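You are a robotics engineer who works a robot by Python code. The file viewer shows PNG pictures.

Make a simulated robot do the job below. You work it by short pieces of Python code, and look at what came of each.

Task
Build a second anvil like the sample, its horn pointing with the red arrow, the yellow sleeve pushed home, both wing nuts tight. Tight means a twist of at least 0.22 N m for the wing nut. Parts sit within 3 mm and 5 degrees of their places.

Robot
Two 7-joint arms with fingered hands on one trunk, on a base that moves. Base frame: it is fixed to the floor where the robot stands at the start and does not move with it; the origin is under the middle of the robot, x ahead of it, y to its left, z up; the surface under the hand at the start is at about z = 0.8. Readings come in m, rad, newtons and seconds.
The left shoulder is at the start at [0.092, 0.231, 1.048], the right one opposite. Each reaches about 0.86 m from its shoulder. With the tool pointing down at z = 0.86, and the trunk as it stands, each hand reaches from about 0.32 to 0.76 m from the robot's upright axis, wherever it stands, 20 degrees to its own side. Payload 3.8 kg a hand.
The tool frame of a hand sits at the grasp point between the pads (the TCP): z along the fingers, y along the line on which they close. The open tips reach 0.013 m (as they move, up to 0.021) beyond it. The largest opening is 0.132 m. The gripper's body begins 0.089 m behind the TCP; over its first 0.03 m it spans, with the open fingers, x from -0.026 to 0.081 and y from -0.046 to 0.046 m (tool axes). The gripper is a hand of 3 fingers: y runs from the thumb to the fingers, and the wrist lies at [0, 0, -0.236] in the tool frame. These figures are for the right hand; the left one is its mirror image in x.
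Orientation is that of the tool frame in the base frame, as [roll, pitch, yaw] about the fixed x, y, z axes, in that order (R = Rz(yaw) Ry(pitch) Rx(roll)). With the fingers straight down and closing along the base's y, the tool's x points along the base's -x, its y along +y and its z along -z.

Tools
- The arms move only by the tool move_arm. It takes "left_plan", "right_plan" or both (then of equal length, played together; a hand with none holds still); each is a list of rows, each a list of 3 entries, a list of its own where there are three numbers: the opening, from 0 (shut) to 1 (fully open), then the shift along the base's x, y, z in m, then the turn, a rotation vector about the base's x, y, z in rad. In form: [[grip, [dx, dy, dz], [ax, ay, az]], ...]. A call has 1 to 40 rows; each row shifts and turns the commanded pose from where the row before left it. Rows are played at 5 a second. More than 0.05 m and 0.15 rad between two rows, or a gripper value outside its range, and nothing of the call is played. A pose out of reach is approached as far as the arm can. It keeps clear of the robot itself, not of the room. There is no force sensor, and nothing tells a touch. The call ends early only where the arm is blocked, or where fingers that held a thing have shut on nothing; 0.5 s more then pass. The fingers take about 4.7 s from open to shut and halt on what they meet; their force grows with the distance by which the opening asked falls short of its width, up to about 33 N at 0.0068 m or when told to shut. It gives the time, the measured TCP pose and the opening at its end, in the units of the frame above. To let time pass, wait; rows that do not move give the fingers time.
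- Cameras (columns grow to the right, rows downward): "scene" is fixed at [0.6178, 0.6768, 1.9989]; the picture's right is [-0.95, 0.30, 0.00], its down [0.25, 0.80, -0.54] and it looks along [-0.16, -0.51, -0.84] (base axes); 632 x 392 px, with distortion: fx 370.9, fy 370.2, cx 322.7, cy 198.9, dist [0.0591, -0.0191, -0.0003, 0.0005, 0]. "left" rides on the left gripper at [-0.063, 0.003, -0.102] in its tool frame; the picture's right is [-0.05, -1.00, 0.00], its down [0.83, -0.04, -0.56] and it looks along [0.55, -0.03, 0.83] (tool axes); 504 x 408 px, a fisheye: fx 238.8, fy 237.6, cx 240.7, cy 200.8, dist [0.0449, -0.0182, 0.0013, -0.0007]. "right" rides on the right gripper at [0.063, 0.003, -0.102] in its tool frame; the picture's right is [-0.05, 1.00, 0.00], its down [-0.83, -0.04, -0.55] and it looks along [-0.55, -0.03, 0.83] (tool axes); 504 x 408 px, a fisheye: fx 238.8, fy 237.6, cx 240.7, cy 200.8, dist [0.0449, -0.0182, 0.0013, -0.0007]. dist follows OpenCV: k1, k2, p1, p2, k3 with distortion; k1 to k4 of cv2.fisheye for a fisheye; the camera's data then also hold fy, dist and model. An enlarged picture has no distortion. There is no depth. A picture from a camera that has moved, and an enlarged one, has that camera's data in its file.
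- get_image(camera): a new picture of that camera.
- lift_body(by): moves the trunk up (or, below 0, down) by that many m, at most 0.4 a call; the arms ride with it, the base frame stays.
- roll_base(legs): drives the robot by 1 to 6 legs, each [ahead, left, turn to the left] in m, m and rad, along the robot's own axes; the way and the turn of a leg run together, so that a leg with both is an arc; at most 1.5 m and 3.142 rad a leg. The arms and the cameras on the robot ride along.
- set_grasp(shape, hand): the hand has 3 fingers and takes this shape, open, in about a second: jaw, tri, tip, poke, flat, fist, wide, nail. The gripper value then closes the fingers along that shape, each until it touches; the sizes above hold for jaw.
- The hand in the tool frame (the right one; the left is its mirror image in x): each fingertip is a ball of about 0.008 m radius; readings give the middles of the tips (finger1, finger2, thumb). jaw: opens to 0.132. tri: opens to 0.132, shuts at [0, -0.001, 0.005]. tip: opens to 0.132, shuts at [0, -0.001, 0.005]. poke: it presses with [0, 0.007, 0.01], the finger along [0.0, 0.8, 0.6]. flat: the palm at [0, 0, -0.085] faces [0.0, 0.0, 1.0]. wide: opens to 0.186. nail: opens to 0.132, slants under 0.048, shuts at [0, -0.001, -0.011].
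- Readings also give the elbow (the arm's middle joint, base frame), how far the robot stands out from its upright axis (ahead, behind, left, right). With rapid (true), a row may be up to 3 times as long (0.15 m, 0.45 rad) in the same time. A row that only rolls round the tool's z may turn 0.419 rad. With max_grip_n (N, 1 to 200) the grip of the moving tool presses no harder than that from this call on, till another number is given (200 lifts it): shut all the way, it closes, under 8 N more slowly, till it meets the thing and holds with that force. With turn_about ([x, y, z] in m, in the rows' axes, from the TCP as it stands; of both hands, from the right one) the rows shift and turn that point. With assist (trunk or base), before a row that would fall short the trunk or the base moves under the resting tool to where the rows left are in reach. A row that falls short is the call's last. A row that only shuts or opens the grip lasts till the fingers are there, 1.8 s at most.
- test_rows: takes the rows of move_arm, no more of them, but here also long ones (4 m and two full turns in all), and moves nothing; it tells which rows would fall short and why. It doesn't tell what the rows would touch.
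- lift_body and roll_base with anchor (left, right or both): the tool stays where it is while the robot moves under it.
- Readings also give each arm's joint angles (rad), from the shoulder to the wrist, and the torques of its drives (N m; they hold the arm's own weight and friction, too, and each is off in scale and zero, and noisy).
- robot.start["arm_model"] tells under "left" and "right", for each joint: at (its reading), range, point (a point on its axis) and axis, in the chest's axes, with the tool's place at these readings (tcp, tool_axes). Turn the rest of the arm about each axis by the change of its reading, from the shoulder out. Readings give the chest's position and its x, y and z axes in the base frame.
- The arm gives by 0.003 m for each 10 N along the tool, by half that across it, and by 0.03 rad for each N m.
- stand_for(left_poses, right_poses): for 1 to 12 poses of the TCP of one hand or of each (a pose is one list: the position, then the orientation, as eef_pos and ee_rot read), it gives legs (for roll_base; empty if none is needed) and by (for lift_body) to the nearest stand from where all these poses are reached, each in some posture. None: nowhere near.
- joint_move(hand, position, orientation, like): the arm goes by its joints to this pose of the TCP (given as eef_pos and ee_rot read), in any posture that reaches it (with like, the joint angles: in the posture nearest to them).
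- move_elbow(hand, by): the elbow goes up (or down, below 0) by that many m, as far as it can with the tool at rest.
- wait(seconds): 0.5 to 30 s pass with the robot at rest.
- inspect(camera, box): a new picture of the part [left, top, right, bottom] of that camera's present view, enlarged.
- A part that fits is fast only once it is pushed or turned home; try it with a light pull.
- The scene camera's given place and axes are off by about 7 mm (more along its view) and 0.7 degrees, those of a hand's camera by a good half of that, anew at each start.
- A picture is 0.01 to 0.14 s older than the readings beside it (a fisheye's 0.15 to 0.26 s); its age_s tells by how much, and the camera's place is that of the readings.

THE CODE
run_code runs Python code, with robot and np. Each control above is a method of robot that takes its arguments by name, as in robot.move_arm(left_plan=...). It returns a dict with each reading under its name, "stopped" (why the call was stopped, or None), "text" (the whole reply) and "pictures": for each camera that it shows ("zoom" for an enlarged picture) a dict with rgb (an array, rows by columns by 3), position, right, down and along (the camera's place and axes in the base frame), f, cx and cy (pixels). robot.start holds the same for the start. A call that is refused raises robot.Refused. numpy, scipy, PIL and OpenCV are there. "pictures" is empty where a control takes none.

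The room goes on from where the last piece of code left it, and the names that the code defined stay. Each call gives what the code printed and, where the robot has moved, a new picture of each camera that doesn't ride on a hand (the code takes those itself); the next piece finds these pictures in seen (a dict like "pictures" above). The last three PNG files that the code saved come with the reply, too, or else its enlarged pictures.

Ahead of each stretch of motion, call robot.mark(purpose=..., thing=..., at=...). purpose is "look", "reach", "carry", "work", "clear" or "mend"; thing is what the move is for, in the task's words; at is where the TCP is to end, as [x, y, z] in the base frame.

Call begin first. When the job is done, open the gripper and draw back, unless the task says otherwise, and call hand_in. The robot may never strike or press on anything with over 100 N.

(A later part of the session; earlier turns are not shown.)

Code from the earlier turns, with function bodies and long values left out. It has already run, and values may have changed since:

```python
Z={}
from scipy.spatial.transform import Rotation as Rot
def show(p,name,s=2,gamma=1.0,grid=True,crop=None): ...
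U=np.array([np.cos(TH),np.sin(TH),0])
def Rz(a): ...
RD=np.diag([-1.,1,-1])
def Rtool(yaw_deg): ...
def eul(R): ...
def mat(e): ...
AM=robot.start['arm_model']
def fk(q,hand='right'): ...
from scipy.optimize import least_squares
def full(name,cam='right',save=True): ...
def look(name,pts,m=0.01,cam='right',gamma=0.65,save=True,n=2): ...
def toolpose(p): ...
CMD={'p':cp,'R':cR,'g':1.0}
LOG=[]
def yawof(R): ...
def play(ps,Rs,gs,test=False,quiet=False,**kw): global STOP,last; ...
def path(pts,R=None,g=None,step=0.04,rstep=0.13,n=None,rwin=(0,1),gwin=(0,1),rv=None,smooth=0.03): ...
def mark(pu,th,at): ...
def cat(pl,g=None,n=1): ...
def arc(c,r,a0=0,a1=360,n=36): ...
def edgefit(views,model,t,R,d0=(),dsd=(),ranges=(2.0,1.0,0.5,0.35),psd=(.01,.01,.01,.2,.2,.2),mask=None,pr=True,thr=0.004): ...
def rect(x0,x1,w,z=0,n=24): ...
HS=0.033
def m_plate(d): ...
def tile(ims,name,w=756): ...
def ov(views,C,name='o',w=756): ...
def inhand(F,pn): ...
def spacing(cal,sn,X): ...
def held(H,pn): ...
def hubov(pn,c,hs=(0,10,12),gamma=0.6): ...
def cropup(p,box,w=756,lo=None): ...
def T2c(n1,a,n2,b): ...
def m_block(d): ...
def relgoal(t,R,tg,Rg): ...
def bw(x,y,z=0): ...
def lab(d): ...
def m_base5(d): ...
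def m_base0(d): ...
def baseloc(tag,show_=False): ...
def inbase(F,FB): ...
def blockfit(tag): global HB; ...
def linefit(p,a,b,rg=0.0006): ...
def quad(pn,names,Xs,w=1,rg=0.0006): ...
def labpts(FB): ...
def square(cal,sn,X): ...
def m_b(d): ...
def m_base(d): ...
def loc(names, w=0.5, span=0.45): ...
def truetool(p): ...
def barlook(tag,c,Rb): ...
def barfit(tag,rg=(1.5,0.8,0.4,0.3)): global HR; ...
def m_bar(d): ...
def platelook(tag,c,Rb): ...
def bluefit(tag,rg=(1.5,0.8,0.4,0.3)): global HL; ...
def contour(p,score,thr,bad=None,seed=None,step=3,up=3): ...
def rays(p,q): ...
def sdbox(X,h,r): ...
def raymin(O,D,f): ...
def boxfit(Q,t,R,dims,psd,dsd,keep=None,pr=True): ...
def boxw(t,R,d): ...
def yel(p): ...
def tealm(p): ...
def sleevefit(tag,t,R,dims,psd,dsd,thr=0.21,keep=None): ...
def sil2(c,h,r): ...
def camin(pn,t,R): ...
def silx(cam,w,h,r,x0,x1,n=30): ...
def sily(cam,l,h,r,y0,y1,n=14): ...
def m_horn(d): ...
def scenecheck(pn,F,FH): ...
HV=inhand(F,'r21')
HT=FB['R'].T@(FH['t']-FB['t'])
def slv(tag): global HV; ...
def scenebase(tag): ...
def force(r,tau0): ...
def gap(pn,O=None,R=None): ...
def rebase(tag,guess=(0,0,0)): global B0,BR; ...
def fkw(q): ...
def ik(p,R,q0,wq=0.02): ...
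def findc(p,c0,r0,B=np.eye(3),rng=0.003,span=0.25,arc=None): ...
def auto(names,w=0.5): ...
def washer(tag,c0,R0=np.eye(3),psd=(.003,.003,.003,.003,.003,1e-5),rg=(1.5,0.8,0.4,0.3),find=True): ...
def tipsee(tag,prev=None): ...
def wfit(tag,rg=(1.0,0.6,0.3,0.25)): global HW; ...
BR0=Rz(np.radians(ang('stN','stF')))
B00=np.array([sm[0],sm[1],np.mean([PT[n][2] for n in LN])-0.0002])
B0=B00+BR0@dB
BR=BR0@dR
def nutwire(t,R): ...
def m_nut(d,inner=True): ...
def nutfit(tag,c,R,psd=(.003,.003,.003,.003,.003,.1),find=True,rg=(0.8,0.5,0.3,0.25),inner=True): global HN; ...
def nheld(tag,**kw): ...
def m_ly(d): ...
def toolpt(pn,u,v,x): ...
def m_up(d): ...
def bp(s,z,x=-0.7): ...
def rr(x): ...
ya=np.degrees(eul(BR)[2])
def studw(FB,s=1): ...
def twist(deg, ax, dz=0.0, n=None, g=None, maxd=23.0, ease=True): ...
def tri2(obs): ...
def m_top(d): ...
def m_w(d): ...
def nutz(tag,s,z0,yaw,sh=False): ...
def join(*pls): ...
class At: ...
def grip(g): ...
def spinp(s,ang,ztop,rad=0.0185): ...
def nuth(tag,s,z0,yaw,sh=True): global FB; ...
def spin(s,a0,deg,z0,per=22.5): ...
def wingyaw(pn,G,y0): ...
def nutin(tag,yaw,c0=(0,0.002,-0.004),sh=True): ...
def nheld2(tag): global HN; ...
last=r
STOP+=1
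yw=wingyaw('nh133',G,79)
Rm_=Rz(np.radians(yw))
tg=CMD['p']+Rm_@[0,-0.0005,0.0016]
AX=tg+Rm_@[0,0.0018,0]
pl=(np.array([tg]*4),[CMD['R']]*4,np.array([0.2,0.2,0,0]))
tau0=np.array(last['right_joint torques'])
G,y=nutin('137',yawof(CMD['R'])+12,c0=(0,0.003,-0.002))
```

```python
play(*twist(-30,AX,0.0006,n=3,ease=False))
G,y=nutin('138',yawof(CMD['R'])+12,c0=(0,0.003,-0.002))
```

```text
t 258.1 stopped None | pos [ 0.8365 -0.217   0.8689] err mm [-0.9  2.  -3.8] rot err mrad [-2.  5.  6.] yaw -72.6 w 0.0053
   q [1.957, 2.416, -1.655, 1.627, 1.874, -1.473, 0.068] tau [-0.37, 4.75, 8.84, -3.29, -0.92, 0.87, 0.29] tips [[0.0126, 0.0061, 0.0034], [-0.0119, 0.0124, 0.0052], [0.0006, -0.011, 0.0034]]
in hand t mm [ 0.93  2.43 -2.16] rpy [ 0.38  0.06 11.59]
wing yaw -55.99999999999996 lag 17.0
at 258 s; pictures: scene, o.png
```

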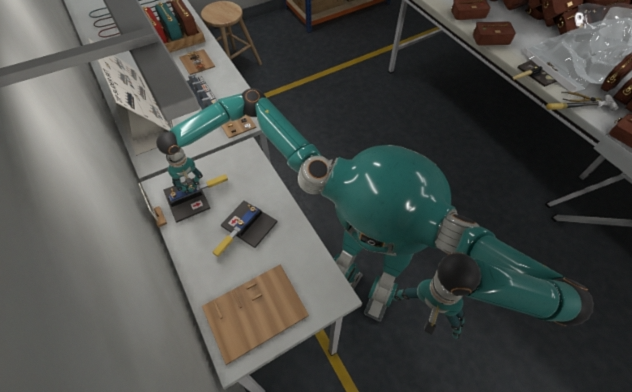

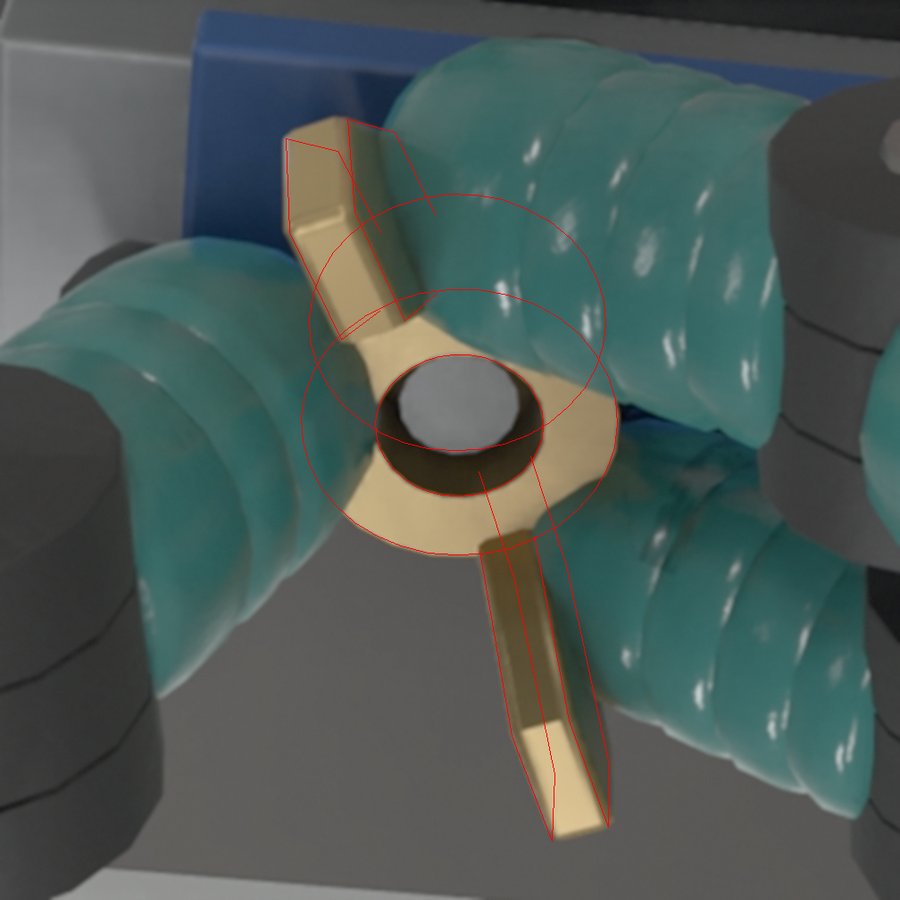

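```python
play(*twist(-15,AX,n=2,ease=False))
G,y=nutin('139',yawof(CMD['R'])+21,c0=(0,0.003,-0.002));rebase('139');G=nutz('139',-1,0.05,y,True)
```

```text
t 259.0 stopped None | pos [ 0.8353 -0.2167  0.868 ] err mm [-2.   1.8 -4.7] rot err mrad [ 3.  7. 11.] yaw -87.4 w 0.0051
   q [1.96, 2.414, -1.658, 1.623, 1.876, -1.473, 0.325] tau [-1.6, 4.65, 8.11, -3.67, -1.02, 0.74, 0.34] tips [[0.0119, 0.0049, 0.0032], [-0.0118, 0.0152, 0.0055], [0.0006, -0.011, 0.0034]]
in hand t mm [ 1.44  2.48 -2.45] rpy [ 0.46 -0.14 20.31]
wing yaw -63.99999999999997 lag 24.0
base now [ 4.11 -0.06  0.  ] 0.10536495093349339
nut top (scene) [-33.01  -0.    49.87]
at 259 s; pictures: scene, o.png, sn139.png
```

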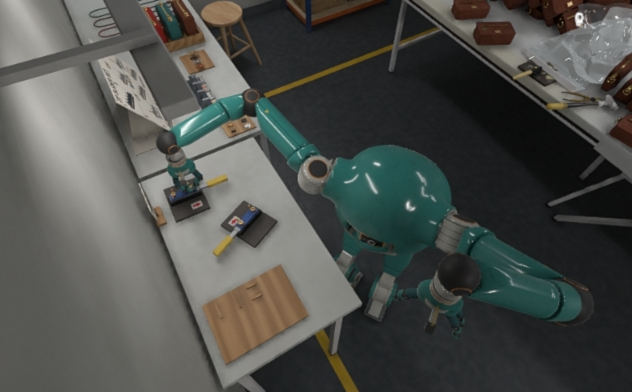

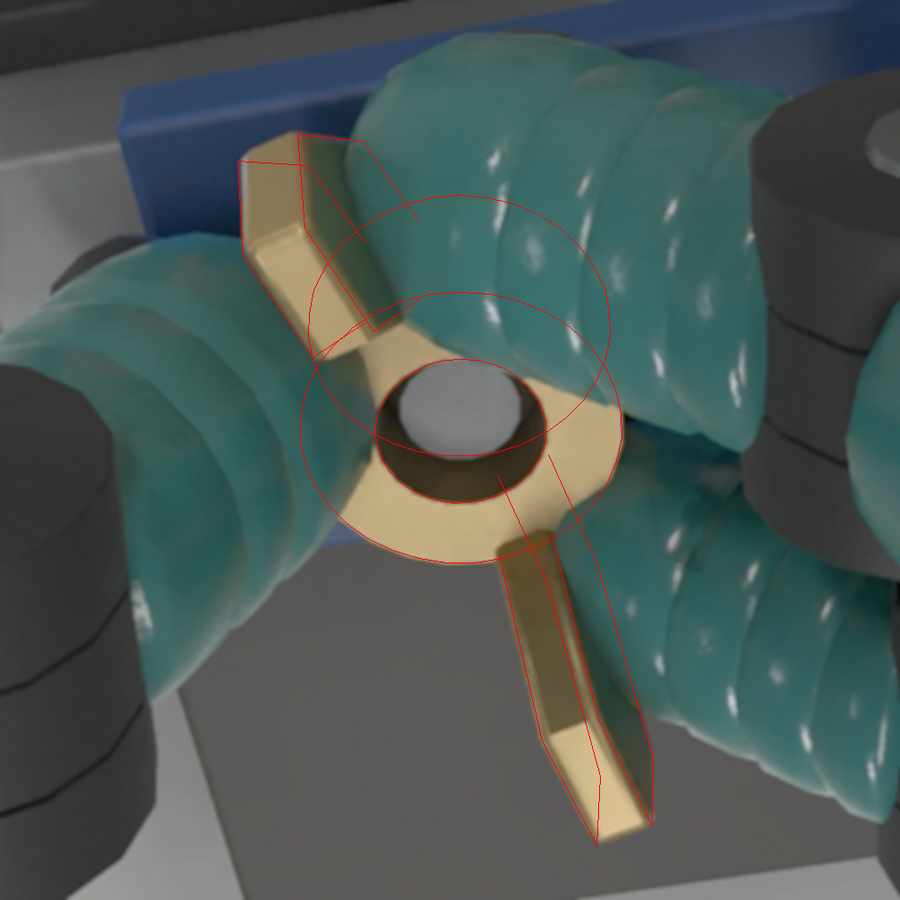

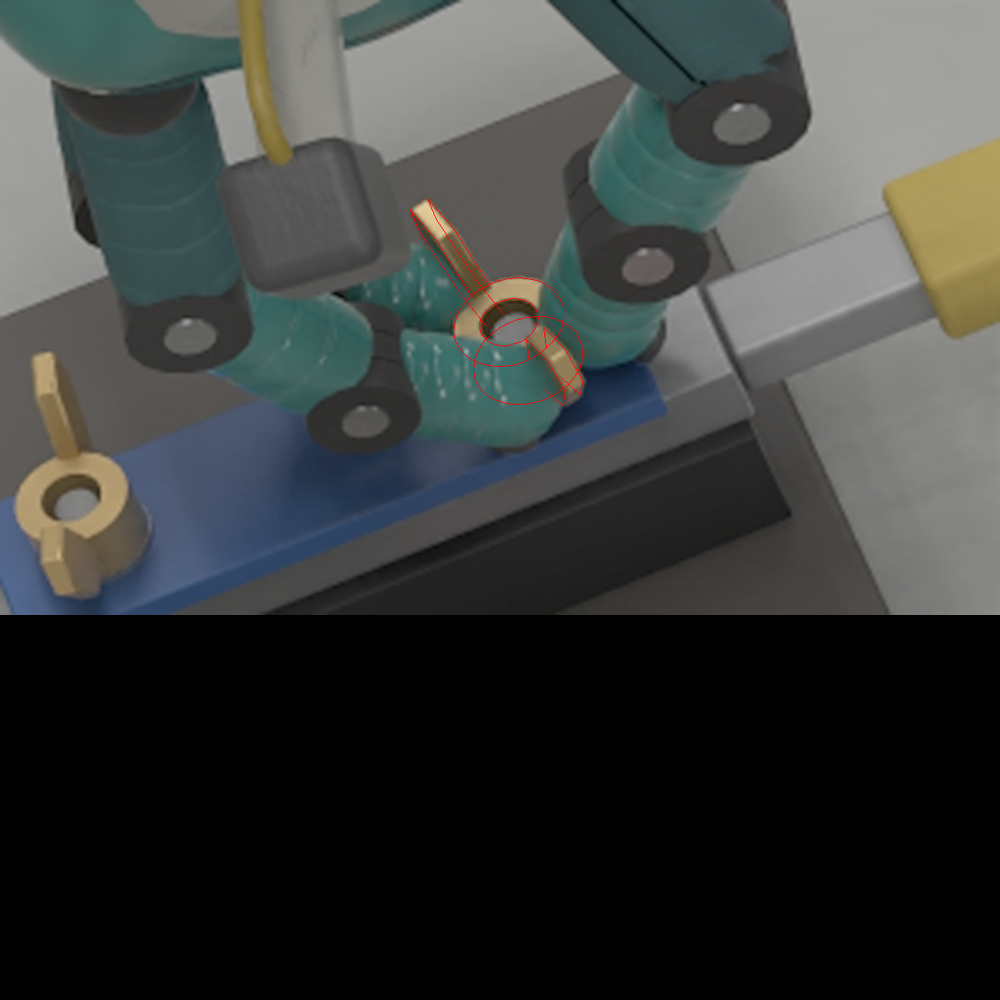

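```python
play(*twist(-8,AX,n=2,ease=False),max_grip_n=32)
G,y=nutin('140',yawof(CMD['R'])+25,c0=(0.001,0.003,-0.002));rebase('140')
print([ (s_,r_['right_joint torques'][6]) for s_,c_,r_ in LOG if c_['g']>0 or s_<60][-60:]);b=[r_['right_joint torques'][6] for s_,c_,r_ in LOG if c_['g']>0];print(np.mean(b),np.std(b))
```

```text
t 259.8 stopped None | pos [ 0.8354 -0.2163  0.8678] err mm [-1.9  1.9 -4.9] rot err mrad [ 8.  7. 16.] yaw -95.1 w 0.0053
   q [1.941, 2.414, -1.651, 1.625, 1.888, -1.461, 0.456] tau [-1.94, 4.53, 7.38, -3.92, -1.15, 0.59, 0.52] tips [[0.0119, 0.0049, 0.0032], [-0.0117, 0.0144, 0.0051], [-0.0002, -0.0094, 0.0039]]
in hand t mm [ 1.65  2.57 -2.69] rpy [ 0.31 -0.39 24.23]
wing yaw -70.99999999999997 lag 25.0
base now [ 4.12 -0.06  0.  ] 0.10352091250835352
[(21, 0.01), (22, -0.01), (23, -0.03), (24, 0.0), (25, 0.09), (26, 0.02), (27, 0.02), (28, 0.03), (29, 0.0), (30, 0.03), (31, 0.07), (32, 0.03), (33, 0.06), (34, 0.02), (35, -0.06), (36, 0.1), (37, 0.0), (38, -0.01), (41, 0.03), (42, -0.07), (43, -0.01), (44, 0.08), (45, 0.0), (46, 0.01), (47, 0.01), (48, 0.05), (49, 0.05), (50, -0.02), (51, 0.04), (52, 0.1), (53, 0.05), (54, 0.02), (55, 0.04), (56, 0.08), (57, 0.0), (58, 0.03), (59, 0.03), (60, 0.0), (62, -0.03), (63, -0.02), (66, 0.03), (67, 0.02), (68, 0.06), (69, -0.08), (71, 0.1), (79, 0.0), (81, 0.03), (82, 0.0), (83, 0.07), (84, -0.03), (85, 0.09), (86, 0.05), (96, -0.04), (98, 0.03), (104, 0.0), (106, -0.06), (107, -0.03), (108, -0.03), (109, 0.01), (110, 0.07)]
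0.014634146341463417 0.04803949396453743
at 260 s; pictures: scene, o.png
```

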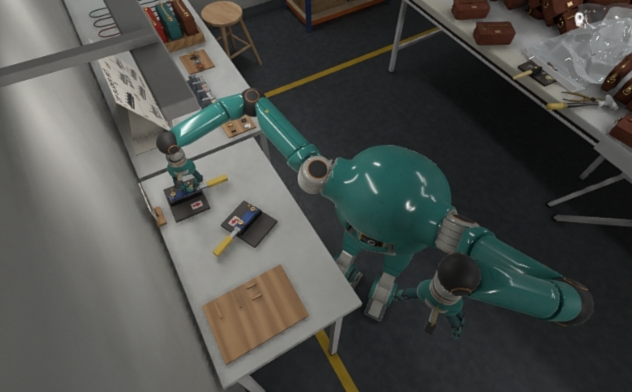

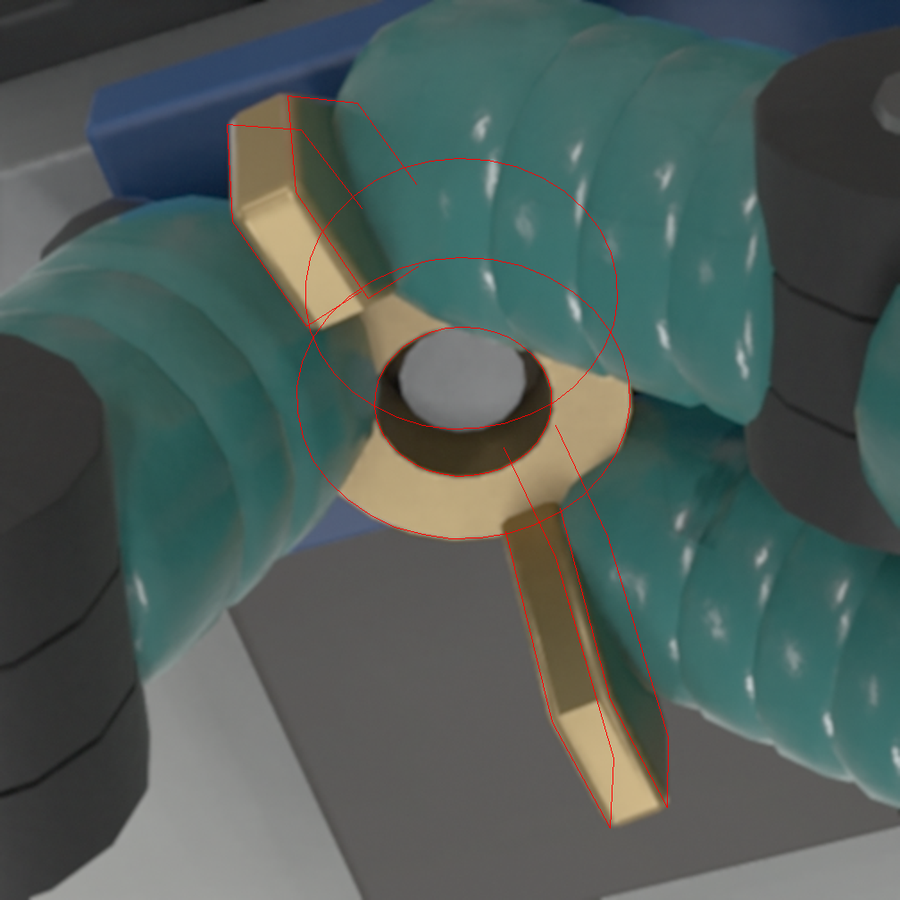

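```python
LG={s_:(c_,r_) for s_,c_,r_ in LOG}
for s_ in range(25,39):
    if s_ in LG:
        c_,r_=LG[s_];print(s_,'cmd',np.round(BR0.T@(c_['p']-B00)*1e3,1),'meas',np.round(BR0.T@(np.array(r_['right_eef_pos'])-B00)*1e3,1),'g',c_['g'],'tau',r_['right_joint torques'],'q',r_['right_joint angles'])
        force(r_,np.array(LG[37][1]['right_joint torques']))
print([(k,v.get('stop')) for k,v in Z.items() if v.get('stop') in range(22,39)])
```

```text
25 cmd [-223.7   -0.5   33.9] meas [-223.1   -0.3   33.8] g 0.0 tau [-8.66, 5.0, 7.36, 0.21, -0.05, -0.01, 0.09] q [-0.838, 0.794, 1.47, 2.21, 1.674, -1.754, -1.253]
push N (base axes) [-0.9 -0.5  1.3]
26 cmd [-207.4   -0.2   33.4] meas [-207.7    0.7   33. ] g 0.0 tau [-8.49, 4.22, 7.08, 0.52, -0.01, 0.09, 0.02] q [-0.817, 0.84, 1.454, 2.147, 1.691, -1.747, -1.271]
push N (base axes) [-0.7 -0.2 -0.7]
27 cmd [-197.4   -0.6   33.3] meas [-197.1    0.5   32.8] g 0.0 tau [-7.48, 4.7, 6.76, 0.24, 0.0, 0.07, 0.02] q [-0.812, 0.869, 1.445, 2.122, 1.688, -1.744, -1.267]
push N (base axes) [-0.5 -0.1 -1.6]
28 cmd [-157.4   -0.6   33.3] meas [-158.7   -0.6   34. ] g 0.0 tau [-6.03, 5.79, 7.35, 0.26, 0.06, 0.11, 0.03] q [-0.782, 0.99, 1.408, 2.012, 1.676, -1.726, -1.255]
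push N (base axes) [-0.1  0.3  0.4]
29 cmd [-129.9   -0.3   33.9] meas [-130.8   -0.7   33.6] g 0.0 tau [-5.54, 5.66, 7.82, 0.42, -0.05, 0.29, 0.0] q [-0.763, 1.072, 1.384, 1.932, 1.67, -1.717, -1.251]
push N (base axes) [0.7 0.1 1. ]
30 cmd [-126.1   -0.3   33.9] meas [-130.    -1.1   32.5] g 0.0 tau [-4.01, 7.3, 9.28, -0.53, -0.58, 1.53, 0.03] q [-0.759, 1.08, 1.381, 1.92, 1.67, -1.719, -1.255]
push N (base axes) [ 6.5 -0.5  2.8]
31 cmd [-123.5   -0.1   33.9] meas [-129.7   -1.    32.3] g 0.0 tau [-3.04, 8.69, 9.6, -0.6, -0.8, 2.93, 0.07] q [-0.759, 1.086, 1.377, 1.915, 1.67, -1.721, -1.255]
push N (base axes) [12.4  0.5  0.3]
32 cmd [-131.    -0.1   33.9] meas [-131.4   -0.5   32.7] g 0.0 tau [-6.17, 5.45, 7.32, -0.19, 0.04, 0.05, 0.03] q [-0.761, 1.072, 1.382, 1.93, 1.67, -1.717, -1.253]
push N (base axes) [-0.4  0.   0.4]
33 cmd [-133.    -0.1   33.9] meas [-133.4   -0.3   33.5] g 0.0 tau [-5.57, 5.72, 7.48, -0.42, 0.06, -0.06, 0.06] q [-0.763, 1.066, 1.386, 1.939, 1.67, -1.719, -1.251]
push N (base axes) [-0.7 -0.1  1.7]
34 cmd [-117.     0.2   33.9] meas [-123.    -1.3   34.2] g 0.0 tau [-1.73, 10.0, 10.98, -1.0, -1.32, 4.09, 0.02] q [-0.754, 1.107, 1.368, 1.892, 1.674, -1.726, -1.257]
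push N (base axes) [17.8 -0.2  1.5]
35 cmd [-128.5   -0.    33.9] meas [-129.1   -0.1   33.3] g 0.0 tau [-5.71, 5.74, 7.94, 0.14, 0.12, -0.04, -0.06] q [-0.757, 1.08, 1.382, 1.923, 1.67, -1.721, -1.25]
push N (base axes) [-0.8  0.3  2.7]
36 cmd [-124.5   -0.4   34. ] meas [-126.5   -0.6   34.4] g 0.0 tau [-5.05, 6.2, 8.83, 0.51, -0.13, 0.78, 0.1] q [-0.754, 1.091, 1.377, 1.909, 1.669, -1.721, -1.253]
push N (base axes) [2.8 0.4 2.8]
37 cmd [-124.5   -0.4   34. ] meas [-126.    -1.    34.3] g 0.31 tau [-5.67, 5.82, 7.16, -0.06, -0.01, 0.1, 0.0] q [-0.754, 1.093, 1.379, 1.909, 1.67, -1.721, -1.253]
push N (base axes) [0. 0. 0.]
38 cmd [-72.3 303.1 115. ] meas [-74.  302.7 115.3] g 0.31 tau [5.51, 2.45, 6.68, -1.73, -0.12, 0.15, -0.01] q [-0.747, 1.878, 1.569, 1.997, 1.922, -1.693, -0.374]
push N (base axes) [ 0.5 -0.5 18.4]
[('r19', 23), ('19u', 23), ('19v', 23), ('r20', 24), ('n1_24', 24), ('20u', 24), ('20v', 24), ('r21', 25), ('sw', 25), ('tip21', 25), ('21l', 25), ('21a', 25), ('21c', 25), ('21u', 25), ('21v', 25), ('tip21b', 25), ('r22', 26), ('22u', 26), ('22v', 26), ('22l', 26), ('22a', 26), ('22c', 26), ('r23', 27), ('23u', 27), ('23v', 27), ('23l', 27), ('23a', 27), ('23c', 27), ('r24', 28), ('24u', 28), ('24v', 28), ('24l', 28), ('24a', 28), ('24c', 28), ('r25', 29), ('25u', 29), ('25v', 29), ('25l', 29), ('25a', 29), ('25c', 29), ('r26', 30), ('26u', 30), ('26v', 30), ('26l', 30), ('26a', 30), ('26c', 30), ('r27', 31), ('27u', 31), ('27v', 31), ('27l', 31), ('27a', 31), ('27c', 31), ('r28', 32), ('28u', 32), ('28v', 32), ('28l', 32), ('28a', 32), ('28c', 32), ('r29', 33), ('29u', 33), ('29v', 33), ('29l', 33), ('29a', 33), ('29c', 33), ('r30', 34), ('30u', 34), ('30v', 34), ('30l', 34), ('30a', 34), ('30c', 34), ('r31', 35), ('31u', 35), ('31v', 35), ('31l', 35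), ('31a', 35), ('31c', 35)]
at 260 s; pictures: none, as the robot has not moved
```

```python
print(AM['right']['range']);print('HT',HT)
Rc=np.array(last['chest axes']).T;pc=np.array(last['chest position'])
q=np.array(LG[106][1]['right_joint angles'])
for x in(-0.033,-0.07,-0.112,-0.13,-0.15,-0.17,-0.185,-0.195,-0.21,-0.224):
    q,e=ik(bw(x,0,0.034),Rtool(ya),q);print(x,np.round(q,2),round(e*1e3,2),np.round(fkw(q)[2][3],3))
print(last['right_elbow'],pc)
show(Z['r21'],'old21',2,0.7);show(Z['r25'],'old25',2,0.7)
```

```text
[[-1.15192, 2.96706], [-0.40143, 2.56563], [-2.56563, 2.56563], [0.03491, 2.51327], [-2.86234, 2.86234], [-2.00713, 2.00713], [-3.00197, 3.00197]]
HT [-0.1128 -0.0001  0.028 ]
-0.033 [ 2.09  2.42 -1.77  1.62  1.8  -1.47 -1.4 ] 0.0 [ 0.552 -0.302  1.108]
-0.07 [ 2.08  2.53 -1.75  1.76  1.79 -1.47 -1.37] 0.0 [ 0.518 -0.316  1.108]
-0.112 [ 2.06  2.66 -1.73  1.9   1.78 -1.48 -1.36] 0.0 [ 0.477 -0.327  1.107]
-0.13 [ 2.05  2.72 -1.73  1.95  1.78 -1.48 -1.37] 0.0 [ 0.46  -0.33   1.106]
-0.15 [ 2.04  2.78 -1.72  2.01  1.77 -1.48 -1.37] 0.0 [ 0.439 -0.332  1.105]
-0.17 [ 2.03  2.84 -1.72  2.06  1.77 -1.49 -1.38] 0.0 [ 0.419 -0.333  1.105]
-0.185 [ 2.03  2.89 -1.71  2.09  1.77 -1.49 -1.39] 0.0 [ 0.403 -0.333  1.104]
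-0.195 [ 2.02  2.92 -1.71  2.12  1.77 -1.49 -1.4 ] 0.0 [ 0.393 -0.332  1.103]
-0.21 [ 2.02  2.97 -1.71  2.15  1.77 -1.49 -1.42] 0.0 [ 0.377 -0.331  1.102]
-0.224 [ 2.01  3.02 -1.71  2.18  1.77 -1.5  -1.44] 0.0 [ 0.362 -0.329  1.101]
[0.5497, -0.2992, 1.1286] [0.2221 0.1212 1.0294]
at 260 s; pictures: old21.png, old25.png
```

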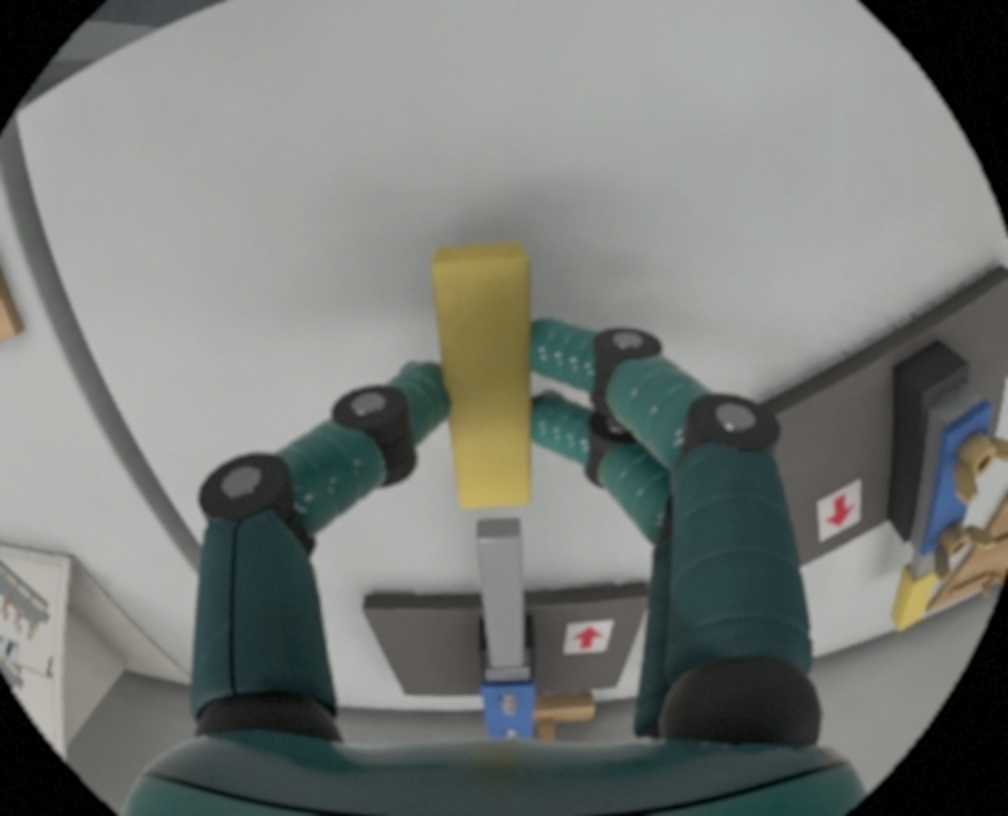

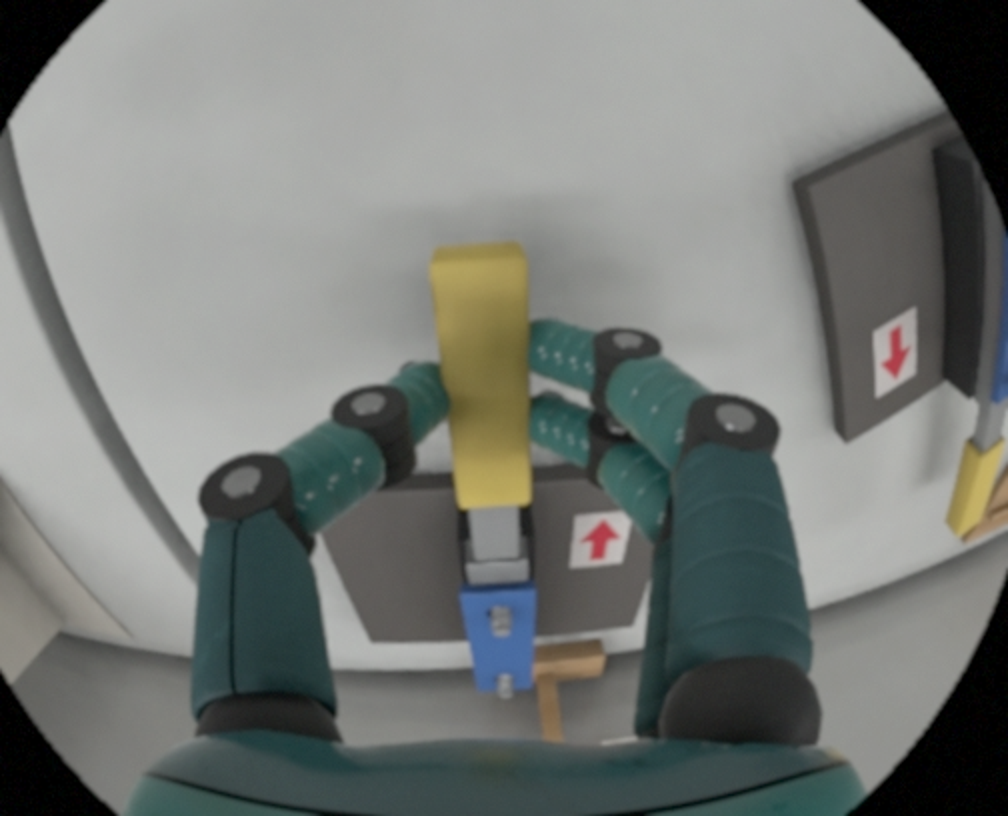

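```python
lo,hi=np.array(AM['right']['range']).T
def ikb(p,R,q0,wq=0.005):
    q0=np.array(q0,float)
    def r_(q):
        t,Rq,_=fkw(q);return np.r_[(t-p)*10,Rot.from_matrix(Rq@R.T).as_rotvec()*2,(q-q0)*wq]
    s=least_squares(r_,np.clip(q0,lo+.051,hi-.051),bounds=(lo+.05,hi-.05));return s.x,np.linalg.norm(s.fun[:3])/10
q=np.array(LG[106][1]['right_joint angles'])
for x in(-0.05,-0.07,-0.09,-0.112,-0.15,-0.195):
    q,e=ikb(bw(x,0,0.034),Rtool(ya),q);print(x,np.round(q,2),round(e*1e3,2))
print([(s_,LG[s_][1]['clock']) for s_ in (24,25,26,38,39,40,41) if s_ in LG])
w1=bw(-0.06,0,0.115)
mark('clear','wing nut',w1)
pl=grip(0.2)
with At(pl): pl=join(pl,path([CMD['p']+[0,0,0.034],w1],R=Rtool(-50),g=0.32,step=0.02,rstep=0.145,rwin=(0.4,1),gwin=(0.4,0.5),smooth=0.012))
play(*pl)
for s,yy in((1,-94),(-1,-71)): G=nutz('141'+'nf'[s>0],s,0.05,yy,True)
look('g141',[bw(-0.2,0,0.03),bw(0.05,0,0.03)],0.01,cam='scene',n=4);gap('g141')
```

```text
-0.05 [ 2.09  2.47 -1.76  1.69  1.79 -1.47 -1.38] 0.0
-0.07 [ 1.9   2.52 -1.7   1.76  1.88 -1.37 -1.4 ] 0.0
-0.09 [ 1.49  2.52 -1.57  1.78  2.12 -1.18 -1.51] 6.52
-0.112 [ 1.44  2.52 -1.57  1.79  2.15 -1.19 -1.53] 15.53
-0.15 [ 1.32  2.52 -1.57  1.8   2.24 -1.18 -1.6 ] 30.68
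-0.195 [ 0.79  2.52 -1.58  1.77  2.81 -0.99 -2.13] 48.33
[(24, 55.5), (25, 61.4), (26, 62.7), (38, 80.7), (41, 91.7)]
t 263.6 stopped None | pos [ 0.8112 -0.225   0.9255] err mm [-0.8 -1.2 -4.5] rot err mrad [6. 3. 8.] yaw -49.5 w 0.0422
   q [2.011, 2.491, -1.499, 1.649, 1.864, -1.676, -0.325] tau [-2.11, 1.64, 7.21, -1.08, 0.04, 0.01, -0.03] tips [[0.0124, 0.03, 0.0049], [-0.0127, 0.0295, 0.0049], [0.0, -0.03, 0.0038]]
nut top (scene) [32.98 -0.   50.24]
nut top (scene) [-33.03  -0.    50.06]
g141 mouth,shoulder,blue,end [ -89.12  -59.04  -48.48 -167.75] mouth-blue -40.64
at 264 s; pictures: scene, sn141f.png, sn141n.png, g141.png
```

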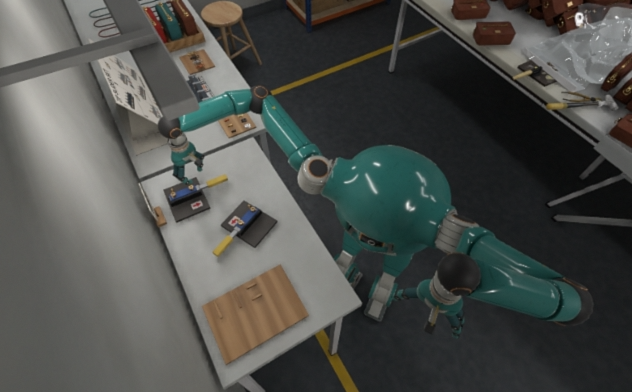

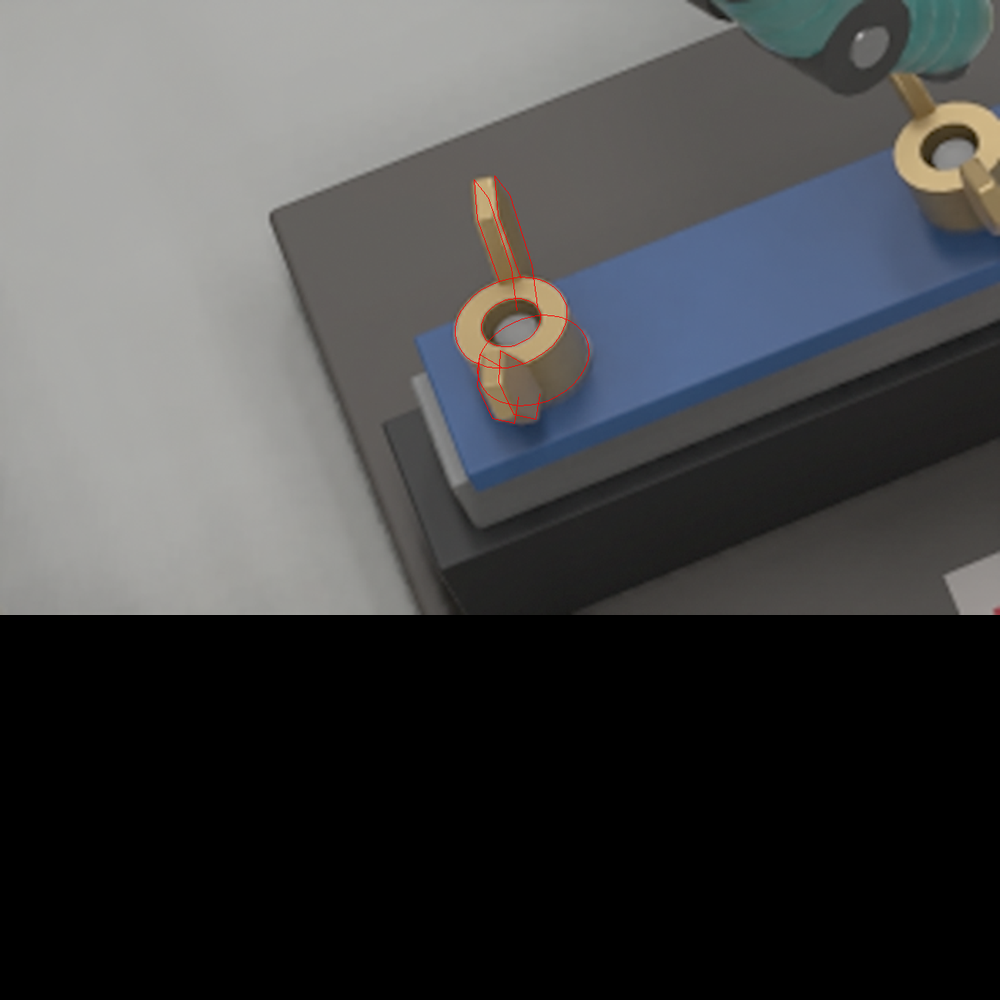

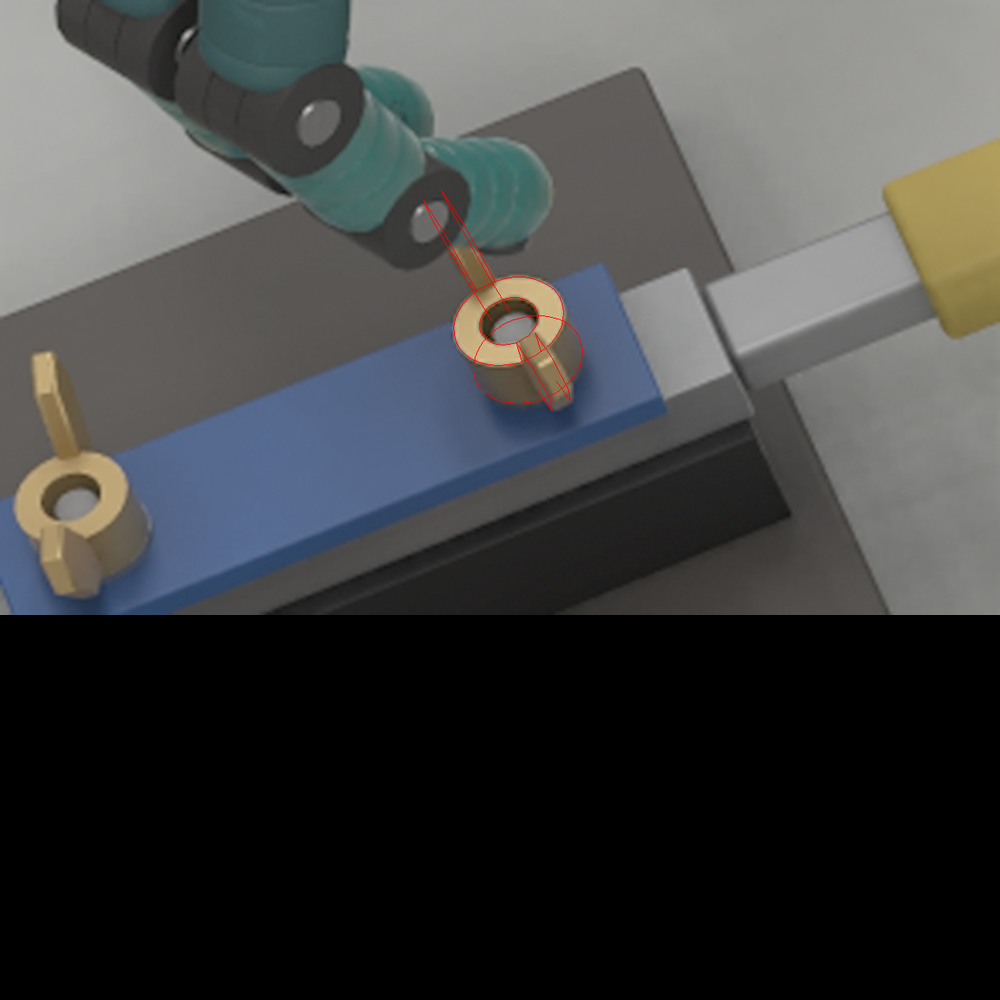

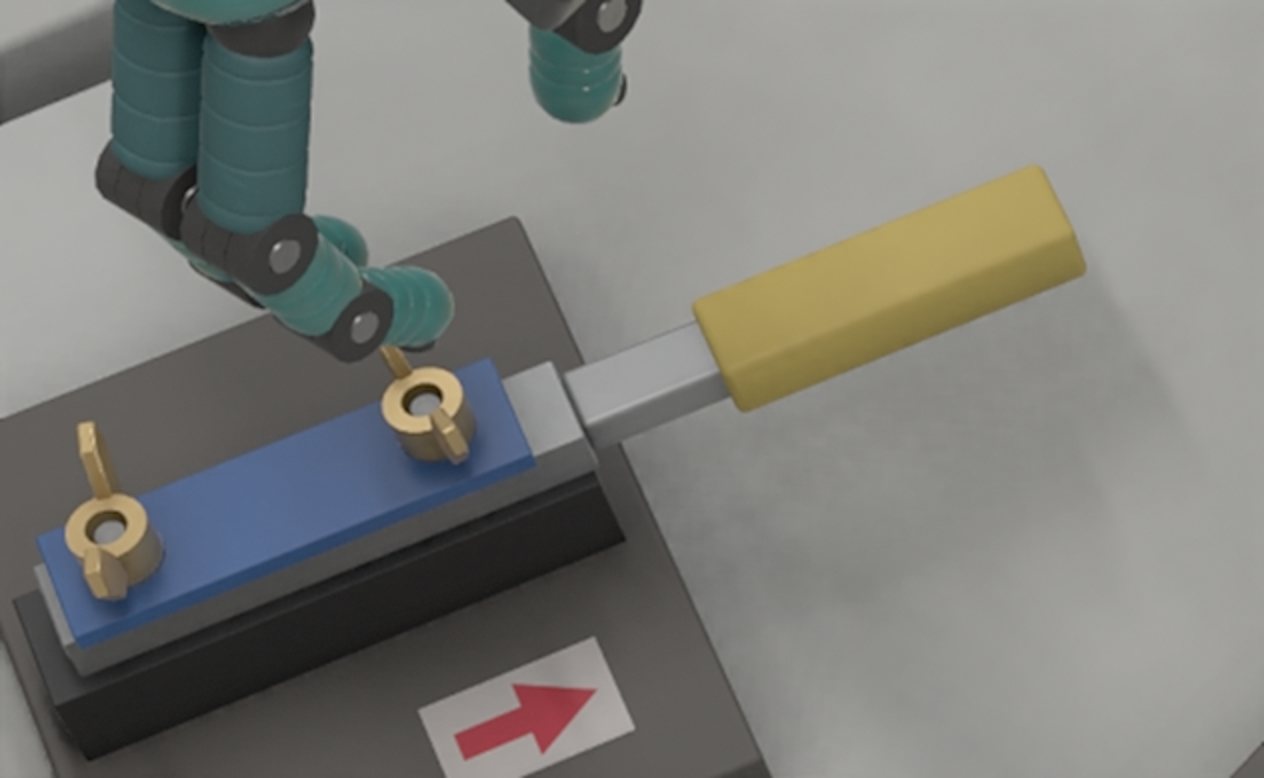

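```python
Rc=np.array(last['chest axes']).T;pc=np.array(last['chest position'])
q0=np.array(last['right_joint angles']);q1,e=ikb(bw(-0.125,0,0.115),Rtool(ya),LG[36][1]['right_joint angles']);print(q1,e)
for a in np.linspace(0,1,9):
    t,R,P=fkw(q0+(q1-q0)*a);print(round(a,2),np.round(t,3),'u %.3f'%(t@U),'z-axis',np.round(R[:,2],2),'elbow',np.round(P[3],3))
print(np.round(fk(q0)[3],2),np.round(AM['right']['axis'],2),AM['right']['at'])
pl=path([bw(-0.125,0,0.09),bw(-0.125,0,0.05)],R=Rtool(ya));play(*pl,test=True)
ps_=[list(bw(x,0,0.034))+list(eul(Rtool(ya))) for x in(-0.115,-0.21)]
print(robot.stand_for(right_poses=[[float(v) for v in p_] for p_ in ps_])['text'])
print(last['text'])
```

```text
[-0.8182  1.173   1.6201  1.8434  1.7471 -1.8979 -1.2318] 3.6357040453824037e-07
0.0 [ 0.812 -0.224  0.927] u 0.740 z-axis [-0.    0.01 -1.  ] elbow [ 0.529 -0.309  1.125]
0.12 [ 0.845 -0.157  0.972] u 0.788 z-axis [ 0.06 -0.16 -0.98] elbow [ 0.575 -0.268  1.166]
0.25 [ 0.855 -0.075  0.963] u 0.816 z-axis [ 0.07 -0.23 -0.97] elbow [ 0.623 -0.228  1.168]
0.38 [ 0.842 -0.013  0.923] u 0.817 z-axis [ 0.02 -0.21 -0.98] elbow [ 0.66  -0.204  1.137]
0.5 [0.818 0.014 0.879] u 0.800 z-axis [-0.07 -0.14 -0.99] elbow [ 0.677 -0.205  1.088]
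0.62 [0.797 0.001 0.85 ] u 0.777 z-axis [-0.16 -0.04 -0.99] elbow [ 0.666 -0.233  1.041]
0.75 [ 0.785 -0.052  0.842] u 0.752 z-axis [-0.19  0.06 -0.98] elbow [ 0.628 -0.278  1.014]
0.88 [ 0.772 -0.139  0.865] u 0.721 z-axis [-0.13  0.09 -0.99] elbow [ 0.567 -0.325  1.02 ]
1.0 [ 0.748 -0.237  0.93 ] u 0.675 z-axis [ 0.  0. -1.] elbow [ 0.494 -0.357  1.066]
[[ 0.   -0.96  0.3 ]
 [ 0.43 -0.27 -0.86]
 [-0.53 -0.85  0.  ]
 [-0.48  0.3   0.83]
 [ 0.74 -0.36  0.56]
 [-0.31 -0.93 -0.19]
 [ 0.51  0.01 -0.86]] [[ 0.   -0.96  0.3 ]
 [ 0.86 -0.15 -0.49]
 [ 0.42 -0.34  0.84]
 [-0.9  -0.24  0.36]
 [-0.05  0.88  0.46]
 [ 0.84 -0.21  0.5 ]
 [ 0.51  0.   -0.86]] [2.60002, 0.91368, -1.14965, 1.50639, 2.12913, -2.0101, -0.21345]
11 rows right hand would fall short: row 4, 5, 6, 7, 8, 9 (row 4: joint 2 at its end (1 is at the shoulder); short by 0.012 m and 0.122 rad; another posture of the arm reaches the last pose; with assist the robot looks for a place from which the rows are in reach)
right fingertips at the last pose, as now bent (base frame): [[0.73, -0.211, 0.856], [0.754, -0.207, 0.856], [0.754, -0.267, 0.857]]
legs: []
by: 0.0
clock: 263.6
left_eef_pos: [0.3053, 0.507, 1.1343]
left_ee_rot: [-3.141, 0.0, -2.387]
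left_width: 0.132
left_shape: jaw
left_fingertips: [[-0.0118, 0.0739, 0.0048], [0.0126, 0.0738, 0.0049], [0.0005, -0.0755, 0.0038]]
left_joint angles: [2.848, 1.438, -1.447, 1.808, -0.822, 2.011, -0.433]
left_joint torques: [8.08, -2.38, 4.62, -3.0, -0.08, -0.08, -0.04]
left_elbow: [0.056, 0.5835, 1.2272]
right_eef_pos: [0.8112, -0.225, 0.9255]
right_ee_rot: [3.14, -0.006, 2.277]
right_width: 0.0422
right_shape: jaw
right_fingertips: [[0.0124, 0.03, 0.0049], [-0.0127, 0.0295, 0.0049], [0.0, -0.03, 0.0038]]
right_joint angles: [2.011, 2.491, -1.499, 1.649, 1.864, -1.676, -0.325]
right_joint torques: [-2.11, 1.64, 7.21, -1.08, 0.04, 0.01, -0.03]
right_elbow: [0.5297, -0.3096, 1.1241]
right joints allow a turn about the tool's z of: [3.491, -2.618]
trunk travel left (down, up): [-0.328, 0.153]
robot x, y, heading: [0.1857, 0.0855, 0.756]
stands out: [0.464, 0.283, 0.519, 0.703]
chest position: [0.2233, 0.1195, 1.0289]
chest axes: [[0.6258, 0.5895, -0.5108], [-0.6857, 0.7279, 0.0], [0.3718, 0.3502, 0.8597]]
at 264 s; pictures: scene
```

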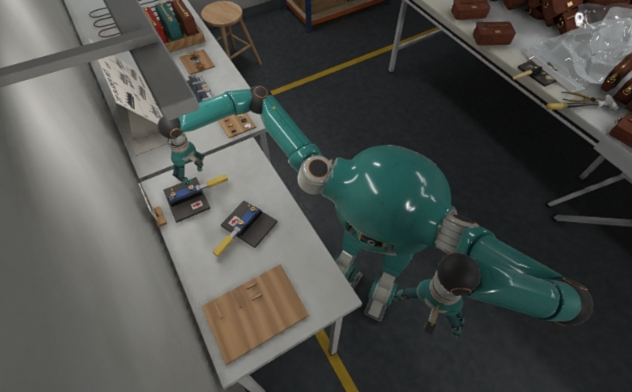

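```python
Hd=Rz(0.756);pc_=np.array(last['chest position'])
for leg in([-0.10,0],[-0.12,0],[-0.14,0],[-0.12,0.04],[-0.13,0.08]):
    pc=pc_+Hd@[leg[0],leg[1],0];q=q0.copy();q[6]=-1.4;out=[]
    for x in(-0.125,-0.21):
        q,e=ik(bw(x,0,0.034),Rtool(ya),q);out.append(np.round(q,2))
    print(leg,out,'hand rides to',np.round(BR.T@(CMD['p']+Hd@[leg[0],leg[1],0]-B0),3))
pc=pc_
print(RD@HV[0],np.degrees(eul(RD@HV[1])))
```

```text
[-0.1, 0] [array([ 2.01,  2.41, -1.69,  1.8 ,  1.83, -1.43, -1.22]), array([ 1.99,  2.66, -1.67,  2.08,  1.81, -1.43, -1.19])] hand rides to [-0.145 -0.052  0.115]
[-0.12, 0] [array([ 2.  ,  2.35, -1.68,  1.76,  1.84, -1.42, -1.21]), array([ 1.98,  2.6 , -1.66,  2.06,  1.82, -1.42, -1.16])] hand rides to [-0.162 -0.063  0.115]
[-0.14, 0] [array([ 1.98,  2.29, -1.66,  1.71,  1.85, -1.42, -1.19]), array([ 1.97,  2.54, -1.65,  2.03,  1.82, -1.41, -1.13])] hand rides to [-0.179 -0.073  0.115]
[-0.12, 0.04] [array([ 2.  ,  2.3 , -1.71,  1.59,  1.86, -1.43, -1.34]), array([ 1.97,  2.56, -1.69,  1.9 ,  1.83, -1.41, -1.28])] hand rides to [-0.183 -0.029  0.115]
[-0.13, 0.08] [array([ 1.98,  2.21, -1.74,  1.37,  1.9 , -1.43, -1.47]), array([ 1.95,  2.48, -1.71,  1.72,  1.86, -1.4 , -1.39])] hand rides to [-0.213 -0.     0.115]
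[ 0.0021  0.0001 -0.006 ] [-2.0027  0.2935  0.1924]
at 264 s; pictures: none, as the robot has not moved
```

```python
mark('reach','yellow sleeve',bw(-0.124,0,0.034))
r=robot.roll_base(legs=[[-0.16,0.05,0.0]]);last=r;STOP+=1
print(r['stopped'],r['robot x, y, heading'],r['right_eef_pos'],r['right_ee_rot'])
CMD['p']=np.array(r['right_eef_pos']);CMD['R']=mat(r['right_ee_rot'])
if not r['stopped']:
    tg=bw(-0.124,0,0.056)
    pl=path([tg+[-0.01,-0.005,0.025],tg],R=Rtool(ya),rstep=0.145,rwin=(0,0.95))
    play(*pl,test=True)
    play(*cat(pl,n=2))
    full('r142');FB=baseloc('b142',True)
    tp,tR=toolpose(Z['r142']);print('tcp in base',np.round(FB['R'].T@(tp-FB['t'])*1e3,2),np.degrees(eul(FB['R'].T@tR@RD)))
```

```text
None [0.0336, 0.011, 0.758] [0.6613, -0.2969, 0.9264] [-3.139, -0.002, 2.275]
10 rows every row is in reach
right fingertips at the last pose, as now bent (base frame): [[0.732, -0.211, 0.866], [0.756, -0.206, 0.866], [0.756, -0.266, 0.867]]
t 268.2 stopped None | pos [ 0.7502 -0.2385  0.8703] err mm [ 0.9 -1.7 -0.7] rot err mrad [ 2. -1. -2.] yaw 11.6 w 0.0422
   q [2.066, 2.178, -1.689, 1.417, 1.848, -1.517, -1.353] tau [2.12, 2.77, 7.08, -1.07, -0.07, 0.08, 0.07] tips [[0.0124, 0.03, 0.0049], [-0.0127, 0.0295, 0.0049], [0.0, -0.03, 0.0038]]
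fit t [ 0.8721 -0.2108  0.8155] rpy deg [-0.13  0.05 11.59] dims [] n 97 med 0.018 mm sd [0.09 0.03 0.03 0.93 0.9  0.57]
tcp in base [-124.28   -1.07   55.56] [ 0.2136 -0.0999  0.0809]
at 268 s; pictures: scene, r142.png, ob.png
```

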